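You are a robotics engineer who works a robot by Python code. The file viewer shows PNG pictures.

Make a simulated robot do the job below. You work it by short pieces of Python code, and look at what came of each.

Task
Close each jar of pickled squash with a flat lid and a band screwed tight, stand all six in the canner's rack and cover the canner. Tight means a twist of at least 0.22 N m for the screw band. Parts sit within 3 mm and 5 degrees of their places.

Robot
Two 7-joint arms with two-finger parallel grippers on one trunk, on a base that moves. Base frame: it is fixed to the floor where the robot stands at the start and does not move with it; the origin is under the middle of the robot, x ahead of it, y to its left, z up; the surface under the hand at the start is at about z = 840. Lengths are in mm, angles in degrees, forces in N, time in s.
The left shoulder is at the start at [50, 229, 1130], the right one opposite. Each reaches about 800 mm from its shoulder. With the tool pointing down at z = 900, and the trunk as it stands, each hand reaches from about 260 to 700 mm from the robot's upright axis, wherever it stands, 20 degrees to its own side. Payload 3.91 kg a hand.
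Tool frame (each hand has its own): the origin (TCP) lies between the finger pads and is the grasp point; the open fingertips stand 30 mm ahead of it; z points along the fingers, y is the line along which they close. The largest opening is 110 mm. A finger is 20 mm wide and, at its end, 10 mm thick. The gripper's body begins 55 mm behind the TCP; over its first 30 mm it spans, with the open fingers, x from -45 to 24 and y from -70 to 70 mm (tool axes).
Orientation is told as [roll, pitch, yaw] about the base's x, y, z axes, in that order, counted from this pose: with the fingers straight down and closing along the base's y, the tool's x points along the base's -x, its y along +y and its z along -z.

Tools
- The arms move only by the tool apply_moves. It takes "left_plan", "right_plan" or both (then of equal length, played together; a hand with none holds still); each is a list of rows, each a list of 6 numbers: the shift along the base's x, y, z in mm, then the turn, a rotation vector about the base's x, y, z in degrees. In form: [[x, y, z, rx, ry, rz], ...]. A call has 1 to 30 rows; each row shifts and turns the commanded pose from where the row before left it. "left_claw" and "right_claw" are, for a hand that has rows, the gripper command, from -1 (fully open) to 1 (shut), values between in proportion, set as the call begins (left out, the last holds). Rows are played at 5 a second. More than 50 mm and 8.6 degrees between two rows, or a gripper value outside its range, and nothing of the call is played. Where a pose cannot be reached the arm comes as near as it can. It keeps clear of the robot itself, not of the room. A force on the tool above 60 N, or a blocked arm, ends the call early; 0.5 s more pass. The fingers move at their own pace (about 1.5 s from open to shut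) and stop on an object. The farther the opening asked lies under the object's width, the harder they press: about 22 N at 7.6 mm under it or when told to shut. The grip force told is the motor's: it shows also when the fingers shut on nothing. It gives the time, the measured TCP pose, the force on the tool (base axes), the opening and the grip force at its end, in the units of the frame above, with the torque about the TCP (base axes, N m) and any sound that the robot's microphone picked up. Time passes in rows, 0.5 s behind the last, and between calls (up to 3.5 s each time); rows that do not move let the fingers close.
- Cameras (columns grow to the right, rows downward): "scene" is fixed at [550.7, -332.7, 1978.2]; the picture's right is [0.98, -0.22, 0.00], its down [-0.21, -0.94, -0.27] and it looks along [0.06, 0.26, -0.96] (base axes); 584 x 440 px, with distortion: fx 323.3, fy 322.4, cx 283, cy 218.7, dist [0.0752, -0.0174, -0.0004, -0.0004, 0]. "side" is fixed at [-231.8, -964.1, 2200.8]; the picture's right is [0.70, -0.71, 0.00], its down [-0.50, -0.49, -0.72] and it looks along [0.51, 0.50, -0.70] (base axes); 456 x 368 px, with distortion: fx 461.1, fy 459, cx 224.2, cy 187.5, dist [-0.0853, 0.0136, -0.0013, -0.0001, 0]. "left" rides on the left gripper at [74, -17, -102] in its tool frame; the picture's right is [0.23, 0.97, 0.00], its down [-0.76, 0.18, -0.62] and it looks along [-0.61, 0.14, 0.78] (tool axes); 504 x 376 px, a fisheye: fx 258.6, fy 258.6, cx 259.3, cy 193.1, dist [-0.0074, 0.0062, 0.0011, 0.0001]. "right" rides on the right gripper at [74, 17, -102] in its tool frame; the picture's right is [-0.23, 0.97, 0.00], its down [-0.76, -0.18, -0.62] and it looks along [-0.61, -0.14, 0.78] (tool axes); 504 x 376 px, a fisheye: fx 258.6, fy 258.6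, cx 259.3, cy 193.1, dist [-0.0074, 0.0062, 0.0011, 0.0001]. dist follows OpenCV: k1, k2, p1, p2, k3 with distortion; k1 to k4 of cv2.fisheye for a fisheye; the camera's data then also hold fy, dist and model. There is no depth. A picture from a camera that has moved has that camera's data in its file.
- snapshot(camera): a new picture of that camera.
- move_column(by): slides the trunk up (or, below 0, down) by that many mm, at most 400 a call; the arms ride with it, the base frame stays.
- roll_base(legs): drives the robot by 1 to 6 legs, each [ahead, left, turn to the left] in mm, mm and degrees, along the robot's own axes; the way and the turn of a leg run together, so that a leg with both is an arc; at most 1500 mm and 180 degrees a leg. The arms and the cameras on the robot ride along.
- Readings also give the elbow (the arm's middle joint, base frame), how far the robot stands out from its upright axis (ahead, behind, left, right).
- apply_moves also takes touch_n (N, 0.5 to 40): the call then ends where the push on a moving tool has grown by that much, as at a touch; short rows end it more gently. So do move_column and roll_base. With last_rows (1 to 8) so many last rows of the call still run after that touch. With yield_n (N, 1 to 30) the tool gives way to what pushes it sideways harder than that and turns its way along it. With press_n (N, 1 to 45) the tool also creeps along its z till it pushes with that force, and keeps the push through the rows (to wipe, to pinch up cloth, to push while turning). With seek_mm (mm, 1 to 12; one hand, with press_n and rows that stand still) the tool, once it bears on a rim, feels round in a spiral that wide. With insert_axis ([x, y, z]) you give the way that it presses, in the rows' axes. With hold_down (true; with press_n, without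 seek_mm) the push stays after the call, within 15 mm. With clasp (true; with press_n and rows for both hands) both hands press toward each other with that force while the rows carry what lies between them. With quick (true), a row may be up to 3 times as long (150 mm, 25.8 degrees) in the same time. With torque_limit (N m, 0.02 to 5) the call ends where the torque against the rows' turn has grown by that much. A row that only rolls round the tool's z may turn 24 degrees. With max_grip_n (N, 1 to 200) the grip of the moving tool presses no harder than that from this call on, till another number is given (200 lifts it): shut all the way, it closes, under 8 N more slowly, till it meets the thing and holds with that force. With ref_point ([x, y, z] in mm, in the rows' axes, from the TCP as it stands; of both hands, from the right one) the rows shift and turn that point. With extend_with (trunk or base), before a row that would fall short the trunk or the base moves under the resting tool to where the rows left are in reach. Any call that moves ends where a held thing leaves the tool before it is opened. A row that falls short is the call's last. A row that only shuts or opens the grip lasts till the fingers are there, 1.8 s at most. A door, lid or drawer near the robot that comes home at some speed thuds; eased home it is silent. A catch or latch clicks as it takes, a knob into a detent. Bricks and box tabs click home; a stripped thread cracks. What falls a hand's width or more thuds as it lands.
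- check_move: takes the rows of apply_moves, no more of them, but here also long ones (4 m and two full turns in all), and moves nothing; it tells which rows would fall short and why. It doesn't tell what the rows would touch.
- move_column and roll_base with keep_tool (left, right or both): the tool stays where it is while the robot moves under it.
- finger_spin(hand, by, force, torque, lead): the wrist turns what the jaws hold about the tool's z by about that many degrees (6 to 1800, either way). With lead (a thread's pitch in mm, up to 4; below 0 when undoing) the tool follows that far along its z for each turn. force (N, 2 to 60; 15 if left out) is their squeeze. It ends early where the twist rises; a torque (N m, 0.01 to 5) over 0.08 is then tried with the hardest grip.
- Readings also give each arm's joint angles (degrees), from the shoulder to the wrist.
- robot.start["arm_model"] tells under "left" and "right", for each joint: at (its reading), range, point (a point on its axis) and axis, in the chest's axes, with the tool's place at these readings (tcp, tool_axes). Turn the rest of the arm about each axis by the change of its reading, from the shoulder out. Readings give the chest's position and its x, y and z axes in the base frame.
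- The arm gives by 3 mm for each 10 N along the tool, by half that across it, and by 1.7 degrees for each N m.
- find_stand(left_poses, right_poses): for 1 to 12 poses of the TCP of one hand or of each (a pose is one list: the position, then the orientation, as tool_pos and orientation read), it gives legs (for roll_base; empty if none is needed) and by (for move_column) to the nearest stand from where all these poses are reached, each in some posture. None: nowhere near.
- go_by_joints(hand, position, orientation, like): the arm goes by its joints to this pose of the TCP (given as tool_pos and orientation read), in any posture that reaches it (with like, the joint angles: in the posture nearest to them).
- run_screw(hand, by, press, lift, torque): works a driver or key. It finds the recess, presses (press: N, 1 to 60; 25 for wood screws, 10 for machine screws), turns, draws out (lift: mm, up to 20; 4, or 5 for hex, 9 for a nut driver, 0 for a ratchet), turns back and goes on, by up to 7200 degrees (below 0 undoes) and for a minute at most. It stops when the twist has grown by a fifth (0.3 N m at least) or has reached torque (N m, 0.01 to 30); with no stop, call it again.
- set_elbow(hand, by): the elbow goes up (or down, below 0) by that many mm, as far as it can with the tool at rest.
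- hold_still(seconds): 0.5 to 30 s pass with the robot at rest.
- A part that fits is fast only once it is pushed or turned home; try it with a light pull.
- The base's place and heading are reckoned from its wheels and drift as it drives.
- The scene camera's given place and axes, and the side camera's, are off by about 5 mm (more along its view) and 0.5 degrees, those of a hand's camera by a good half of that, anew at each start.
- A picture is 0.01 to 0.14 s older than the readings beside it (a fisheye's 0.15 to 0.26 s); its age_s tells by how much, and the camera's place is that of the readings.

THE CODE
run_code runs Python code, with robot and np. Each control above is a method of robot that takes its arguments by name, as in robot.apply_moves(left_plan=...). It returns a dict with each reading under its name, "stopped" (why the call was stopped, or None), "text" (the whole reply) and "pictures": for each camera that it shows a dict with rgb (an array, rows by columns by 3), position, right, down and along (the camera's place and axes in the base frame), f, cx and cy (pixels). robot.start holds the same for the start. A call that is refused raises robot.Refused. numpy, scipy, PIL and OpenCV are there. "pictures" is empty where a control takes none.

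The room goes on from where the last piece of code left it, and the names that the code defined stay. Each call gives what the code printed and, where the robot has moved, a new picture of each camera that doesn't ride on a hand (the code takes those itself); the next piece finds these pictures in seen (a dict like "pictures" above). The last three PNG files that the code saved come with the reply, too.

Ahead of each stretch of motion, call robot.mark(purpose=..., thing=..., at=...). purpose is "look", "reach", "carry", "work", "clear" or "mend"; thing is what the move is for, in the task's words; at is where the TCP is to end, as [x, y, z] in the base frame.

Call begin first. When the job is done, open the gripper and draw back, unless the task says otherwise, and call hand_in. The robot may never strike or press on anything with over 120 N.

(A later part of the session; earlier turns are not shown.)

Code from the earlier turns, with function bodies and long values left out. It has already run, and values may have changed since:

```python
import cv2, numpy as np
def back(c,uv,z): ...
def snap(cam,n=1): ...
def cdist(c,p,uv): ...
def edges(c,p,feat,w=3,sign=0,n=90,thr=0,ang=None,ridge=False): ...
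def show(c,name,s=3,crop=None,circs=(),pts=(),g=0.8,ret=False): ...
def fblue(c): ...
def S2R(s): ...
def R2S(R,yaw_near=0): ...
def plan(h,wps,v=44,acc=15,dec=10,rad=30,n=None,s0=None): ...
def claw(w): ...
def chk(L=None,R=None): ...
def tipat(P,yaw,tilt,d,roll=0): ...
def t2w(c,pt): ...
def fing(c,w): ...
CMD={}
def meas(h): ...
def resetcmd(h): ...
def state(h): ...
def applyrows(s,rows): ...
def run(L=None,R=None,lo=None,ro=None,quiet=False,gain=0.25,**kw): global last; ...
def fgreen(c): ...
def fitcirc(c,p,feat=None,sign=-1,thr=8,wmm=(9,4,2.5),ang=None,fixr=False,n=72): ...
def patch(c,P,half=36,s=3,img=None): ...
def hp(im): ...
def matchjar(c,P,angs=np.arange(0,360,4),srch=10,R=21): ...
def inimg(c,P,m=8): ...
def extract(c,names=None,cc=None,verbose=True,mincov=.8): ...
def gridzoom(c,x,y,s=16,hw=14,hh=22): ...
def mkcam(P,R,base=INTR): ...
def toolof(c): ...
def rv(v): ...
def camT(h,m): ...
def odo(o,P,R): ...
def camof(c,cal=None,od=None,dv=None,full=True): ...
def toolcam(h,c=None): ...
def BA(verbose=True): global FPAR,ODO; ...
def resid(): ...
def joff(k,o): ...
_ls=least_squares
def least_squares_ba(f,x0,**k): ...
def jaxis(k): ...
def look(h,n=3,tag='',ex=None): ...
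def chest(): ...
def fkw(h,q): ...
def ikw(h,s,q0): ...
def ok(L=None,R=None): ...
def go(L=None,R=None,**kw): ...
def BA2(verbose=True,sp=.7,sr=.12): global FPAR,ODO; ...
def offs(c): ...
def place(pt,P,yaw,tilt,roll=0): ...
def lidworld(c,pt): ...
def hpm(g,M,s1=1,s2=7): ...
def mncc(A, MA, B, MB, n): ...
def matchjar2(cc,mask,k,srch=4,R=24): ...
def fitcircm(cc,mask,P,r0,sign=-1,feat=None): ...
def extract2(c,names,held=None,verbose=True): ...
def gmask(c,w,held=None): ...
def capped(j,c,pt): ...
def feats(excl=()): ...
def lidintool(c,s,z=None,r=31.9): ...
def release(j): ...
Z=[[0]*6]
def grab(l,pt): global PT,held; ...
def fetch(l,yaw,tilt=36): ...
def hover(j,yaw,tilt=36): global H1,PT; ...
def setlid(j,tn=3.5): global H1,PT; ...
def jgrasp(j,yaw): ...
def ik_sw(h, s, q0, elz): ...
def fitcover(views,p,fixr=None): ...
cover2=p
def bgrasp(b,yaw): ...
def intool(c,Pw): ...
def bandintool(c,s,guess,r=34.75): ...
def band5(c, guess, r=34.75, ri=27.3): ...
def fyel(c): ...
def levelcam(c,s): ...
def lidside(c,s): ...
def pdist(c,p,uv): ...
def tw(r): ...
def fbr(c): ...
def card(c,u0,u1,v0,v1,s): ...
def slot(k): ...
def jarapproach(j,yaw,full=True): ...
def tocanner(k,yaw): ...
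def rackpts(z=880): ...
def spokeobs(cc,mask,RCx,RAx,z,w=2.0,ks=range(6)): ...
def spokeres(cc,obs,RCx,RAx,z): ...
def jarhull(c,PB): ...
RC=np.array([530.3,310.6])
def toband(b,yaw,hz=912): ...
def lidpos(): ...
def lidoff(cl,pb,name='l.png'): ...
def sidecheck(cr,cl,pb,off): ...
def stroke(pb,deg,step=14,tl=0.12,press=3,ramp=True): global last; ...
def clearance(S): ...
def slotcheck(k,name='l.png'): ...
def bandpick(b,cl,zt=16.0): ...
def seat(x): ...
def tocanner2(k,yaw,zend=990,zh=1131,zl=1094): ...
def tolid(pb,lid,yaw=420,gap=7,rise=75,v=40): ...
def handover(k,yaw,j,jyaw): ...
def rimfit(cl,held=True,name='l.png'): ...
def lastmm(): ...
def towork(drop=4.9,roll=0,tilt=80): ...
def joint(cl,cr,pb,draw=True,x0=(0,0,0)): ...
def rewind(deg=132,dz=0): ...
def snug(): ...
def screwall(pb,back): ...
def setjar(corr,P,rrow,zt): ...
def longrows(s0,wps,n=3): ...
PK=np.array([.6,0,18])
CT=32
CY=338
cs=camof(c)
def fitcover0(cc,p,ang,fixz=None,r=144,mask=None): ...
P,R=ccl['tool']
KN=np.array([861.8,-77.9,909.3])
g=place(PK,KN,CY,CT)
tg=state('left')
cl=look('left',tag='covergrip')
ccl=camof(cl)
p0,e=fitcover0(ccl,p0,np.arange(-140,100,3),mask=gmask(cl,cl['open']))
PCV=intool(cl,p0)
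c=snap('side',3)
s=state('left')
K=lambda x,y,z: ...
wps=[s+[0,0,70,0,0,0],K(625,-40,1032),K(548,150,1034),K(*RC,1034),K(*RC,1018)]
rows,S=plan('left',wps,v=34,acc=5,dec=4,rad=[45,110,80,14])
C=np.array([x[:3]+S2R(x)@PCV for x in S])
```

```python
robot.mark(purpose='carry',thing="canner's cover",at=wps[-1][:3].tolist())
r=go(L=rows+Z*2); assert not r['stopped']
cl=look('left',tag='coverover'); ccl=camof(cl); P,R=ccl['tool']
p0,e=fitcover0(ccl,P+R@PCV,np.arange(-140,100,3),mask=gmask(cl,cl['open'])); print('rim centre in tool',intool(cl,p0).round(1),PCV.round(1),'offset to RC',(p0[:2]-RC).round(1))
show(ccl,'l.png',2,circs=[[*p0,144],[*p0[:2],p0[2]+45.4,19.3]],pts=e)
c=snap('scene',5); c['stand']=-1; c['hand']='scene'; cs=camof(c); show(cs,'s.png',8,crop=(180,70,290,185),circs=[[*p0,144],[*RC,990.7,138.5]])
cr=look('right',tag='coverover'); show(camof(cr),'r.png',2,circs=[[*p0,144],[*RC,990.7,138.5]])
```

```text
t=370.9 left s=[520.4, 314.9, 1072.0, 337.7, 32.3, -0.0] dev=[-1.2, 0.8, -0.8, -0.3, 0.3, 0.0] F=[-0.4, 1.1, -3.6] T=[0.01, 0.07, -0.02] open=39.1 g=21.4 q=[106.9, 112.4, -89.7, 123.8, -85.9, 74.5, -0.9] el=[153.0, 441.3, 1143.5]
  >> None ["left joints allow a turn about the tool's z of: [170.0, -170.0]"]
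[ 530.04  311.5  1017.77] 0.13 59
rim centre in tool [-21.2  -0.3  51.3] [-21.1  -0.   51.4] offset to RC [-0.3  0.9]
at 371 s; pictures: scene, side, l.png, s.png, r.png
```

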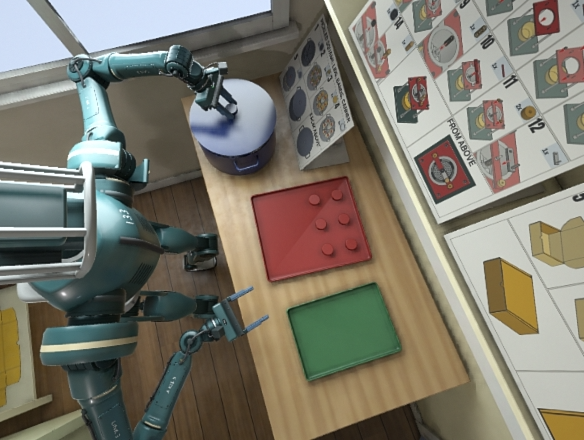

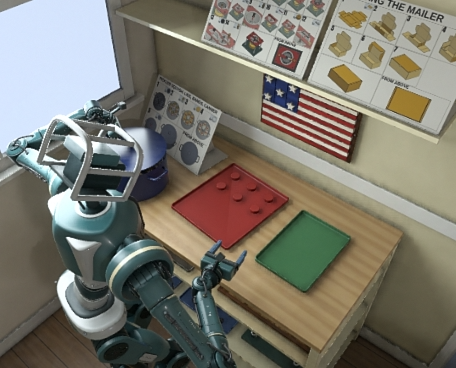

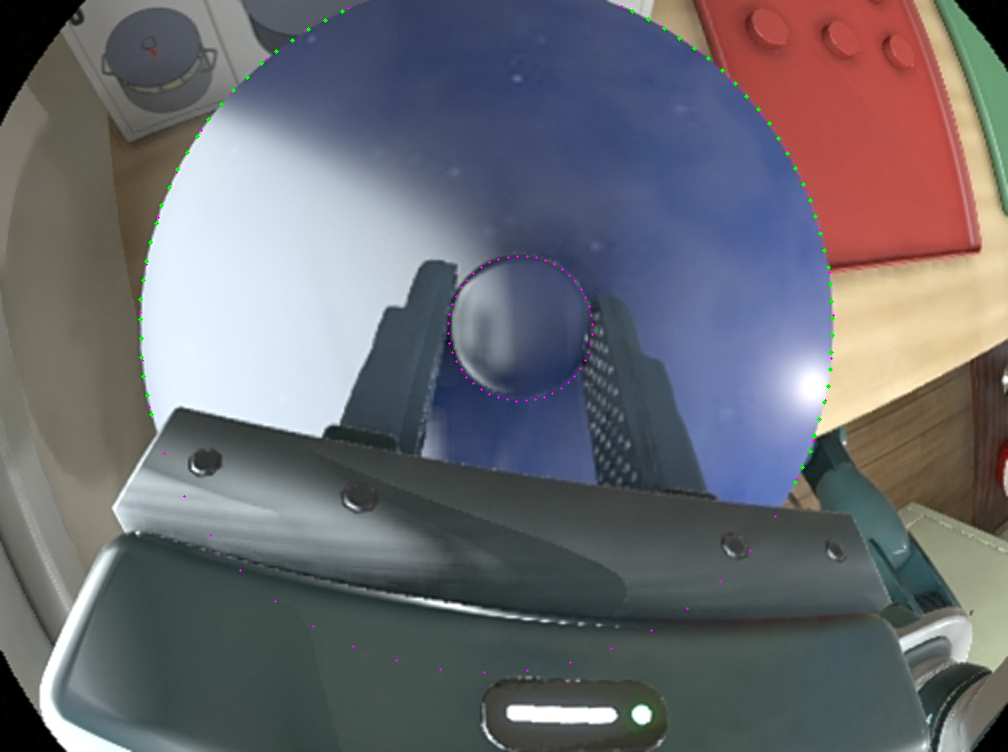

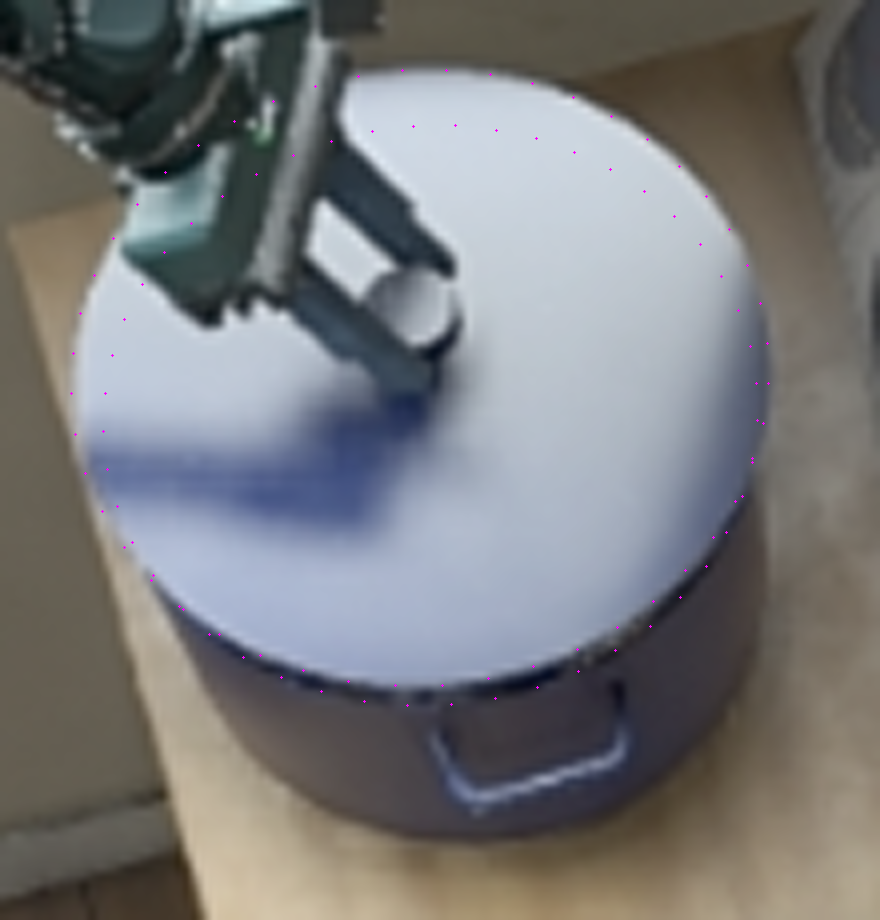

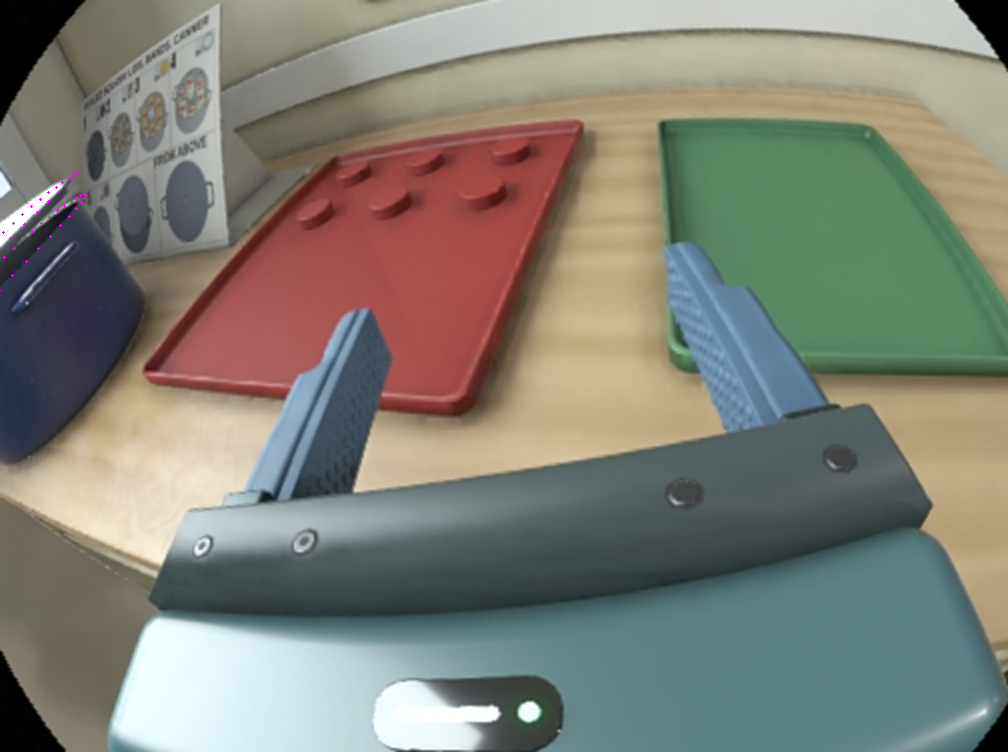

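```python
s=state('left'); z0=meas('left')[2]
robot.mark(purpose='carry',thing="canner's cover",at=(s[:3]+[.3,-.8,-26]).tolist())
r=go(L=[[.3,-.8,-4,0,0,0]]+[[0,0,-z,0,0,0] for z in(4,4,4,4,3,2,2,2,2)],touch_n=4); CMD['left'][3:]=s[3:]; CMD['left'][:2]=s[:2]+[.3,-.8]
print('down',z0-meas('left')[2]); print([l for l in r['text'].split('\n') if 'sound' in l.lower()])
cl=look('left',tag='coverdown'); ccl=camof(cl); P,R=ccl['tool']
p0,e=fitcover0(ccl,P+R@PCV,np.arange(-140,100,3),mask=gmask(cl,cl['open'])); print('rim centre in tool',intool(cl,p0).round(1),PCV.round(1),'offset to RC',(p0[:2]-RC).round(1))
c=snap('scene',5); c['stand']=-1; c['hand']='scene'; cs=camof(c); show(cs,'s.png',8,crop=(180,70,290,185),circs=[[*RC,992,144]])
cr=look('right',5,tag='coverdown'); show(camof(cr),'r.png',8,crop=(0,70,90,190))
c=snap('side',5); c['stand']=-1; c['hand']='side'; cd=camof(c); show(cd,'d.png',8,crop=(100,115,190,210),circs=[[*RC,992,144]])
```

```text
t=373.2 left s=[520.9, 314.8, 1048.6, 337.7, 32.4, -0.0] dev=[-1.0, 1.5, 6.8, -0.3, 0.4, 0.0] F=[-0.6, 0.6, -1.9] T=[0.03, -0.03, 0.04] open=39.1 g=22.1 q=[104.5, 113.7, -93.0, 124.6, -88.0, 69.5, -1.6] el=[142.8, 438.1, 1146.2]
  >> stopped in row 9 (left hand): the force on the tool changed by as much as was asked; the commanded pose now lies on the row's line, as far along as the tool got ["left joints allow a turn about the tool's z of: [170.0, -170.0]", "stopped in row 9 (left hand): the force on the tool changed by as much as was asked; the commanded pose now lies on the row's line, as far along as the tool got"]
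down 23.40000000000009
[]
[530.54 310.73 993.66] 0.13 57
rim centre in tool [-21.   -0.3  51.6] [-21.1  -0.   51.4] offset to RC [0.2 0.1]
at 373 s; pictures: scene, side, s.png, r.png, d.png
```

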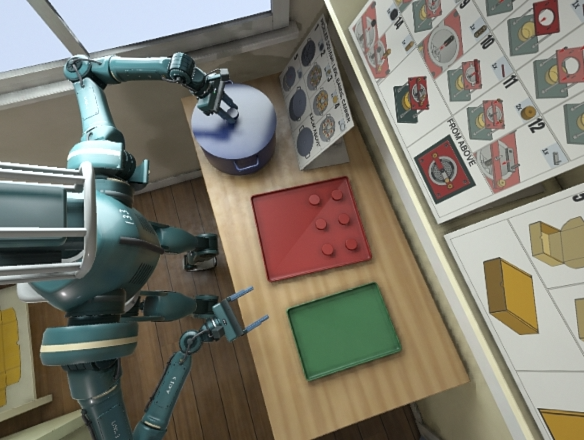

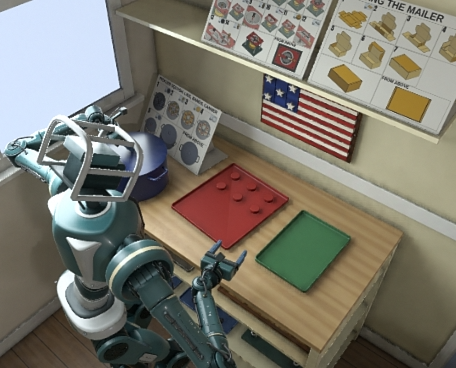

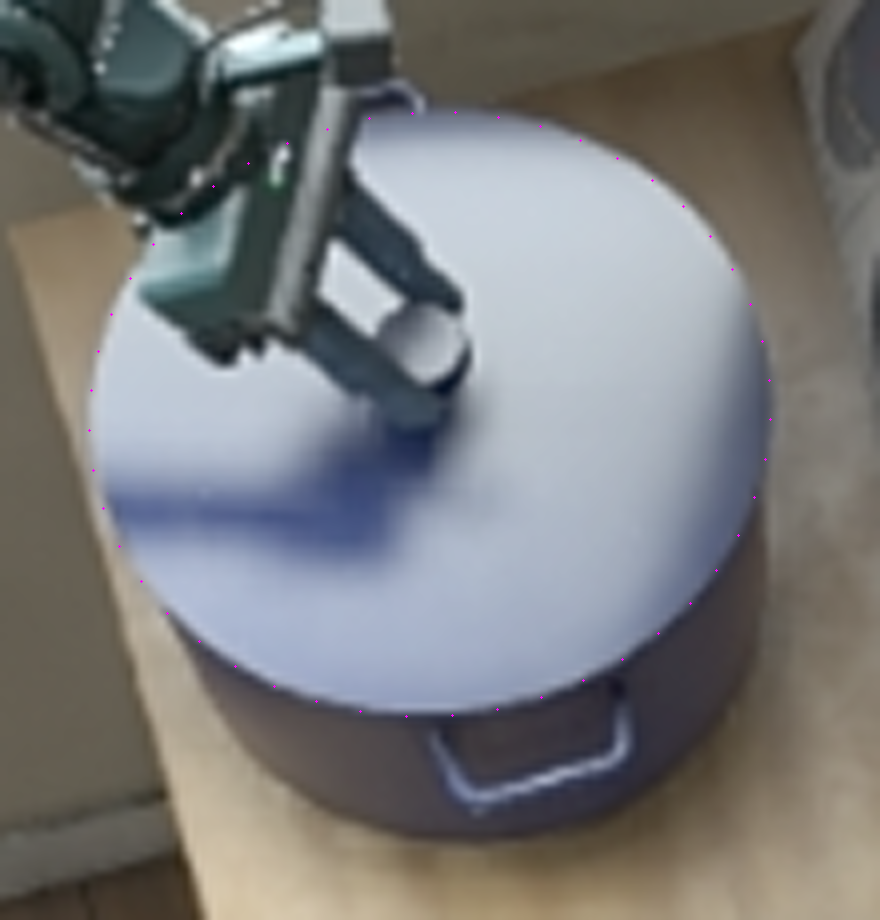

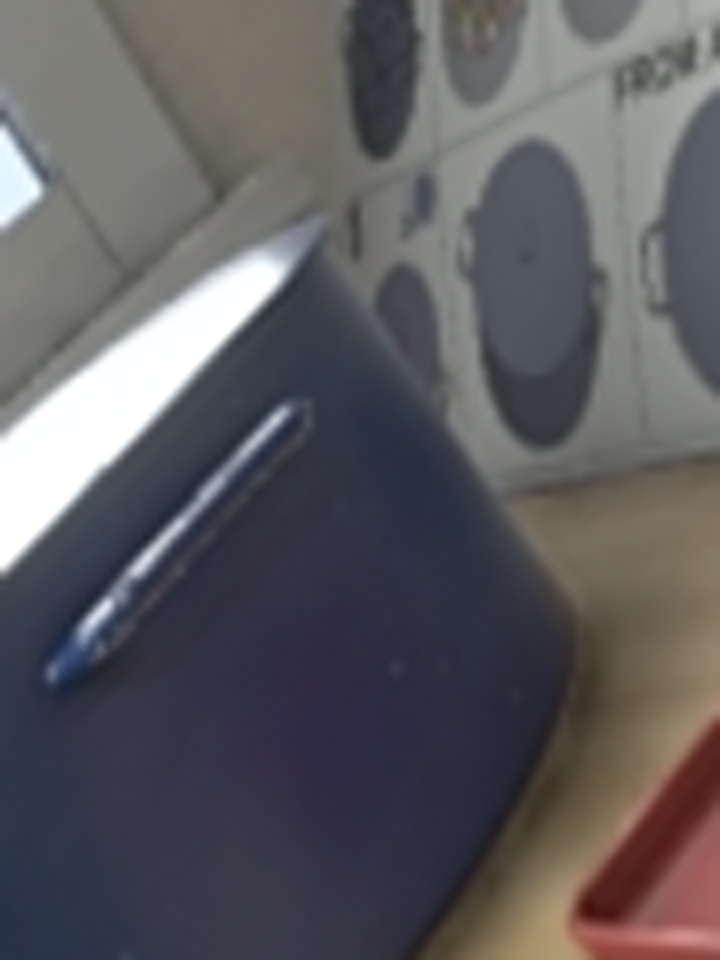

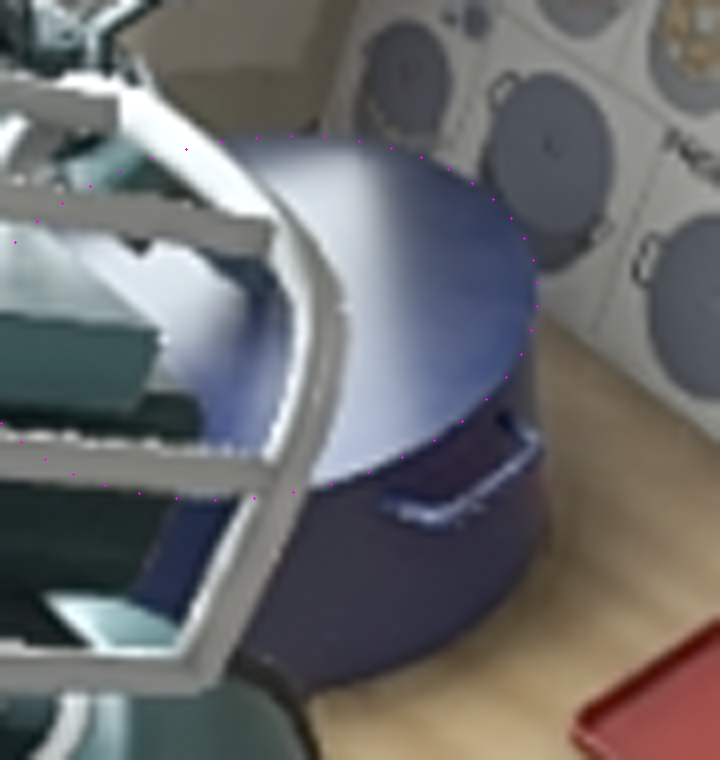

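```python
s=state('left'); z0=meas('left')[2]; robot.mark(purpose='work',thing="canner's cover",at=(s[:3]-[0,0,1]).tolist())
r=run(L=[[0,0,-1.2,0,0,0],[0,0,-1.2,0,0,0]]+Z*2,gain=0); print('down',z0-meas('left')[2],r['left_mean force'])
cl=look('left',tag='coverpress'); ccl=camof(cl); P,R=ccl['tool']
p0,e=fitcover0(ccl,P+R@PCV,np.arange(-140,100,3),mask=gmask(cl,cl['open'])); print('rim centre in tool',intool(cl,p0).round(1))
```

```text
t=374.1 left s=[520.9, 314.3, 1048.6, 337.7, 32.3, -0.0] dev=[-1.0, 1.0, 2.4, -0.3, 0.3, 0.0] F=[-0.4, 0.3, 4.6] T=[0.01, 0.03, 0.0] open=39.1 g=21.1 q=[104.4, 113.7, -93.0, 124.6, -88.1, 69.3, -1.5] el=[147.3, 439.4, 1147.3]
  >> None ["left joints allow a turn about the tool's z of: [170.0, -170.0]"]
down 0.0 [-0.38, 0.69, 4.12]
[530.52 311.35 992.49] 0.2 57
rim centre in tool [-21.3  -0.2  51.4]
at 374 s; pictures: scene, side
```

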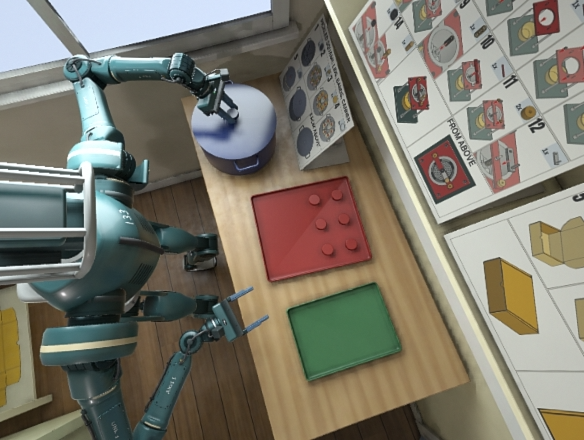

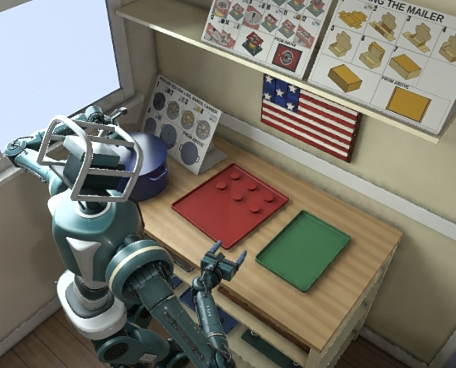

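```python
s=state('left'); s[2]+=1.5
w1=s-np.r_[S2R(s)[:,2]*55,0,0,0]; w2=w1+[0,0,60,0,8,0]
rows,S=plan('left',[w1,w2],v=26,acc=7,dec=6,rad=30,s0=s)
L=[[0,0,1.5,0,0,0]]+Z*3+rows+Z; ok(L)
robot.mark(purpose='clear',thing="canner's cover",at=w2[:3].tolist())
r=go(L=L,lo=80); print([l for l in r['text'].split('\n') if 'sound' in l.lower() or 'stops so' in l])
cl=look('left',tag='final'); ccl=camof(cl)
p1,e=fitcover0(ccl,p0,np.arange(-180,180,3),mask=gmask(cl,cl['open'])); print('offset',(p1[:2]-RC).round(1))
show(ccl,'l.png',2,circs=[[*p1,144]],pts=e)
c=snap('scene',5); c['stand']=-1; c['hand']='scene'; cs=camof(c); show(cs,'s.png',8,crop=(180,70,290,185),circs=[[*RC,993,144]])
cr=look('right',5,tag='final'); show(camof(cr),'r.png',2)
```

```text
t=377.2 left s=[493.4, 325.9, 1154.8, 337.9, 40.2, -0.0] dev=[-1.5, 1.7, 0.5, -0.1, 0.2, 0.0] F=[-0.1, -0.6, 0.1] T=[0.01, 0.0, 0.02] open=79.6 g=0.1 q=[111.5, 116.4, -77.5, 123.6, -77.4, 81.2, -2.9] el=[134.3, 435.3, 1138.4]
  >> None ["left joints allow a turn about the tool's z of: [170.0, -180.0]"]
['stops so far: 1']
[529.24 311.46 993.33] 0.16 66
offset [-1.1  0.9]
at 377 s; pictures: scene, side, l.png, s.png, r.png
```

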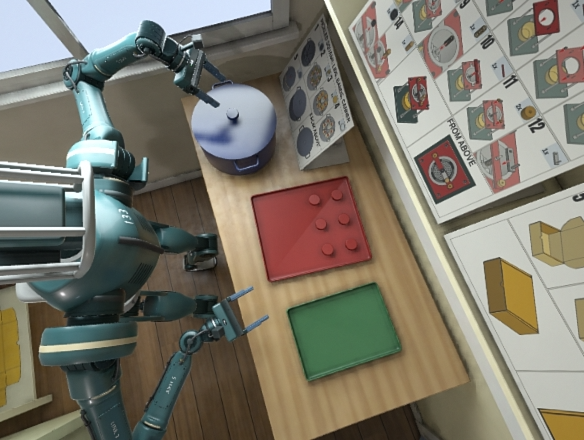

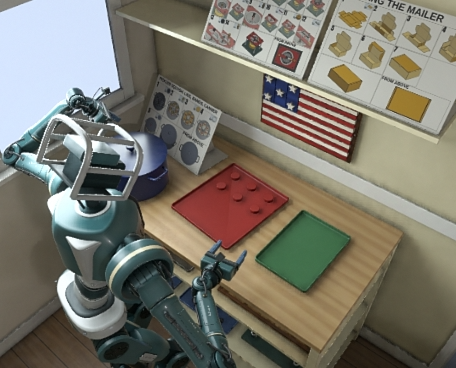

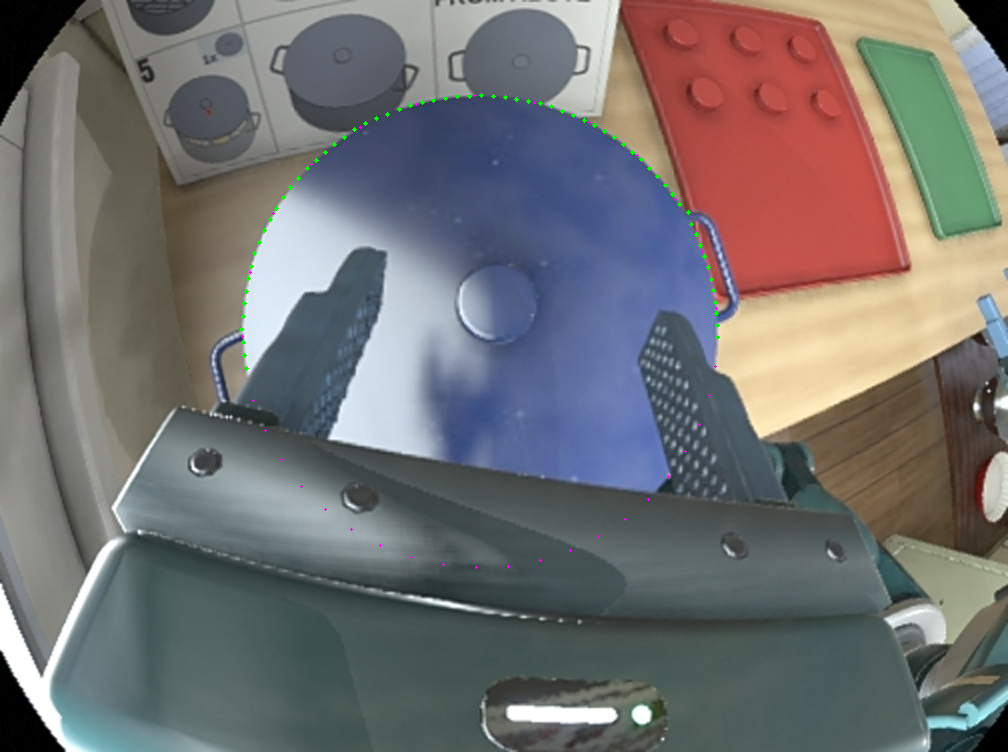

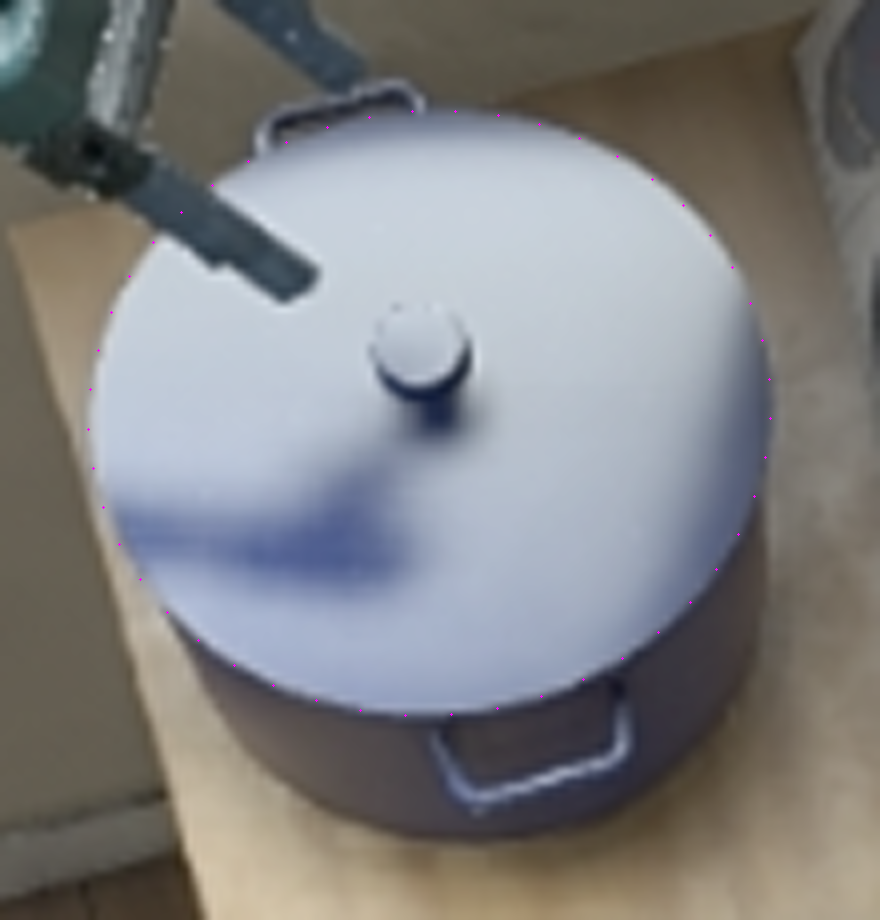

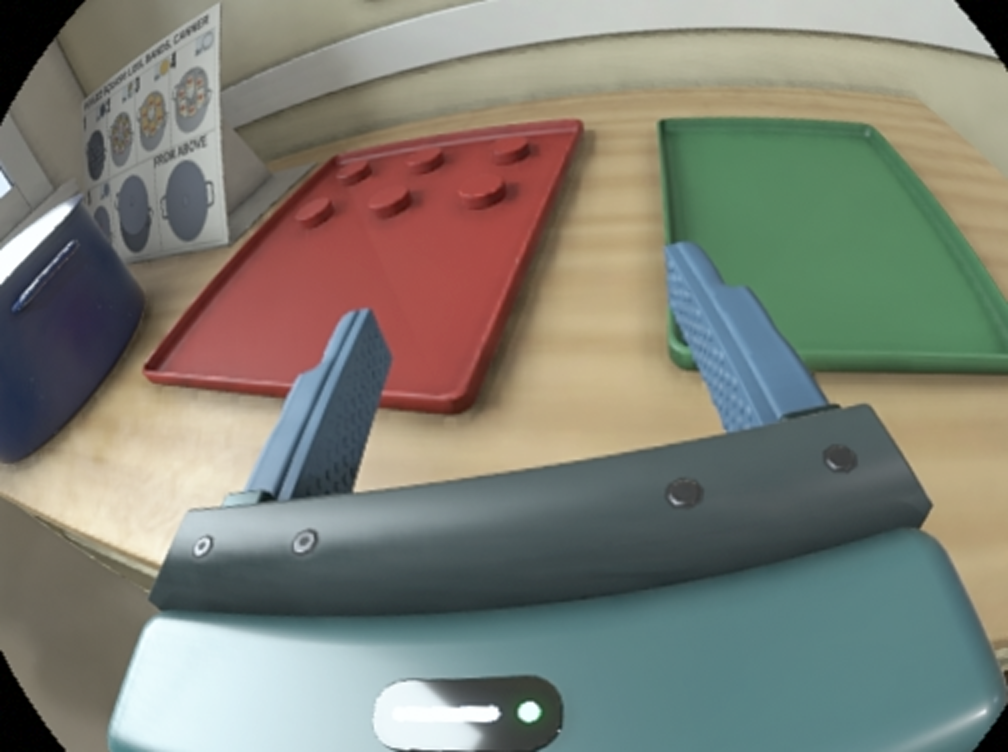

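Request:
hand_in()

```text
Handed in.
```

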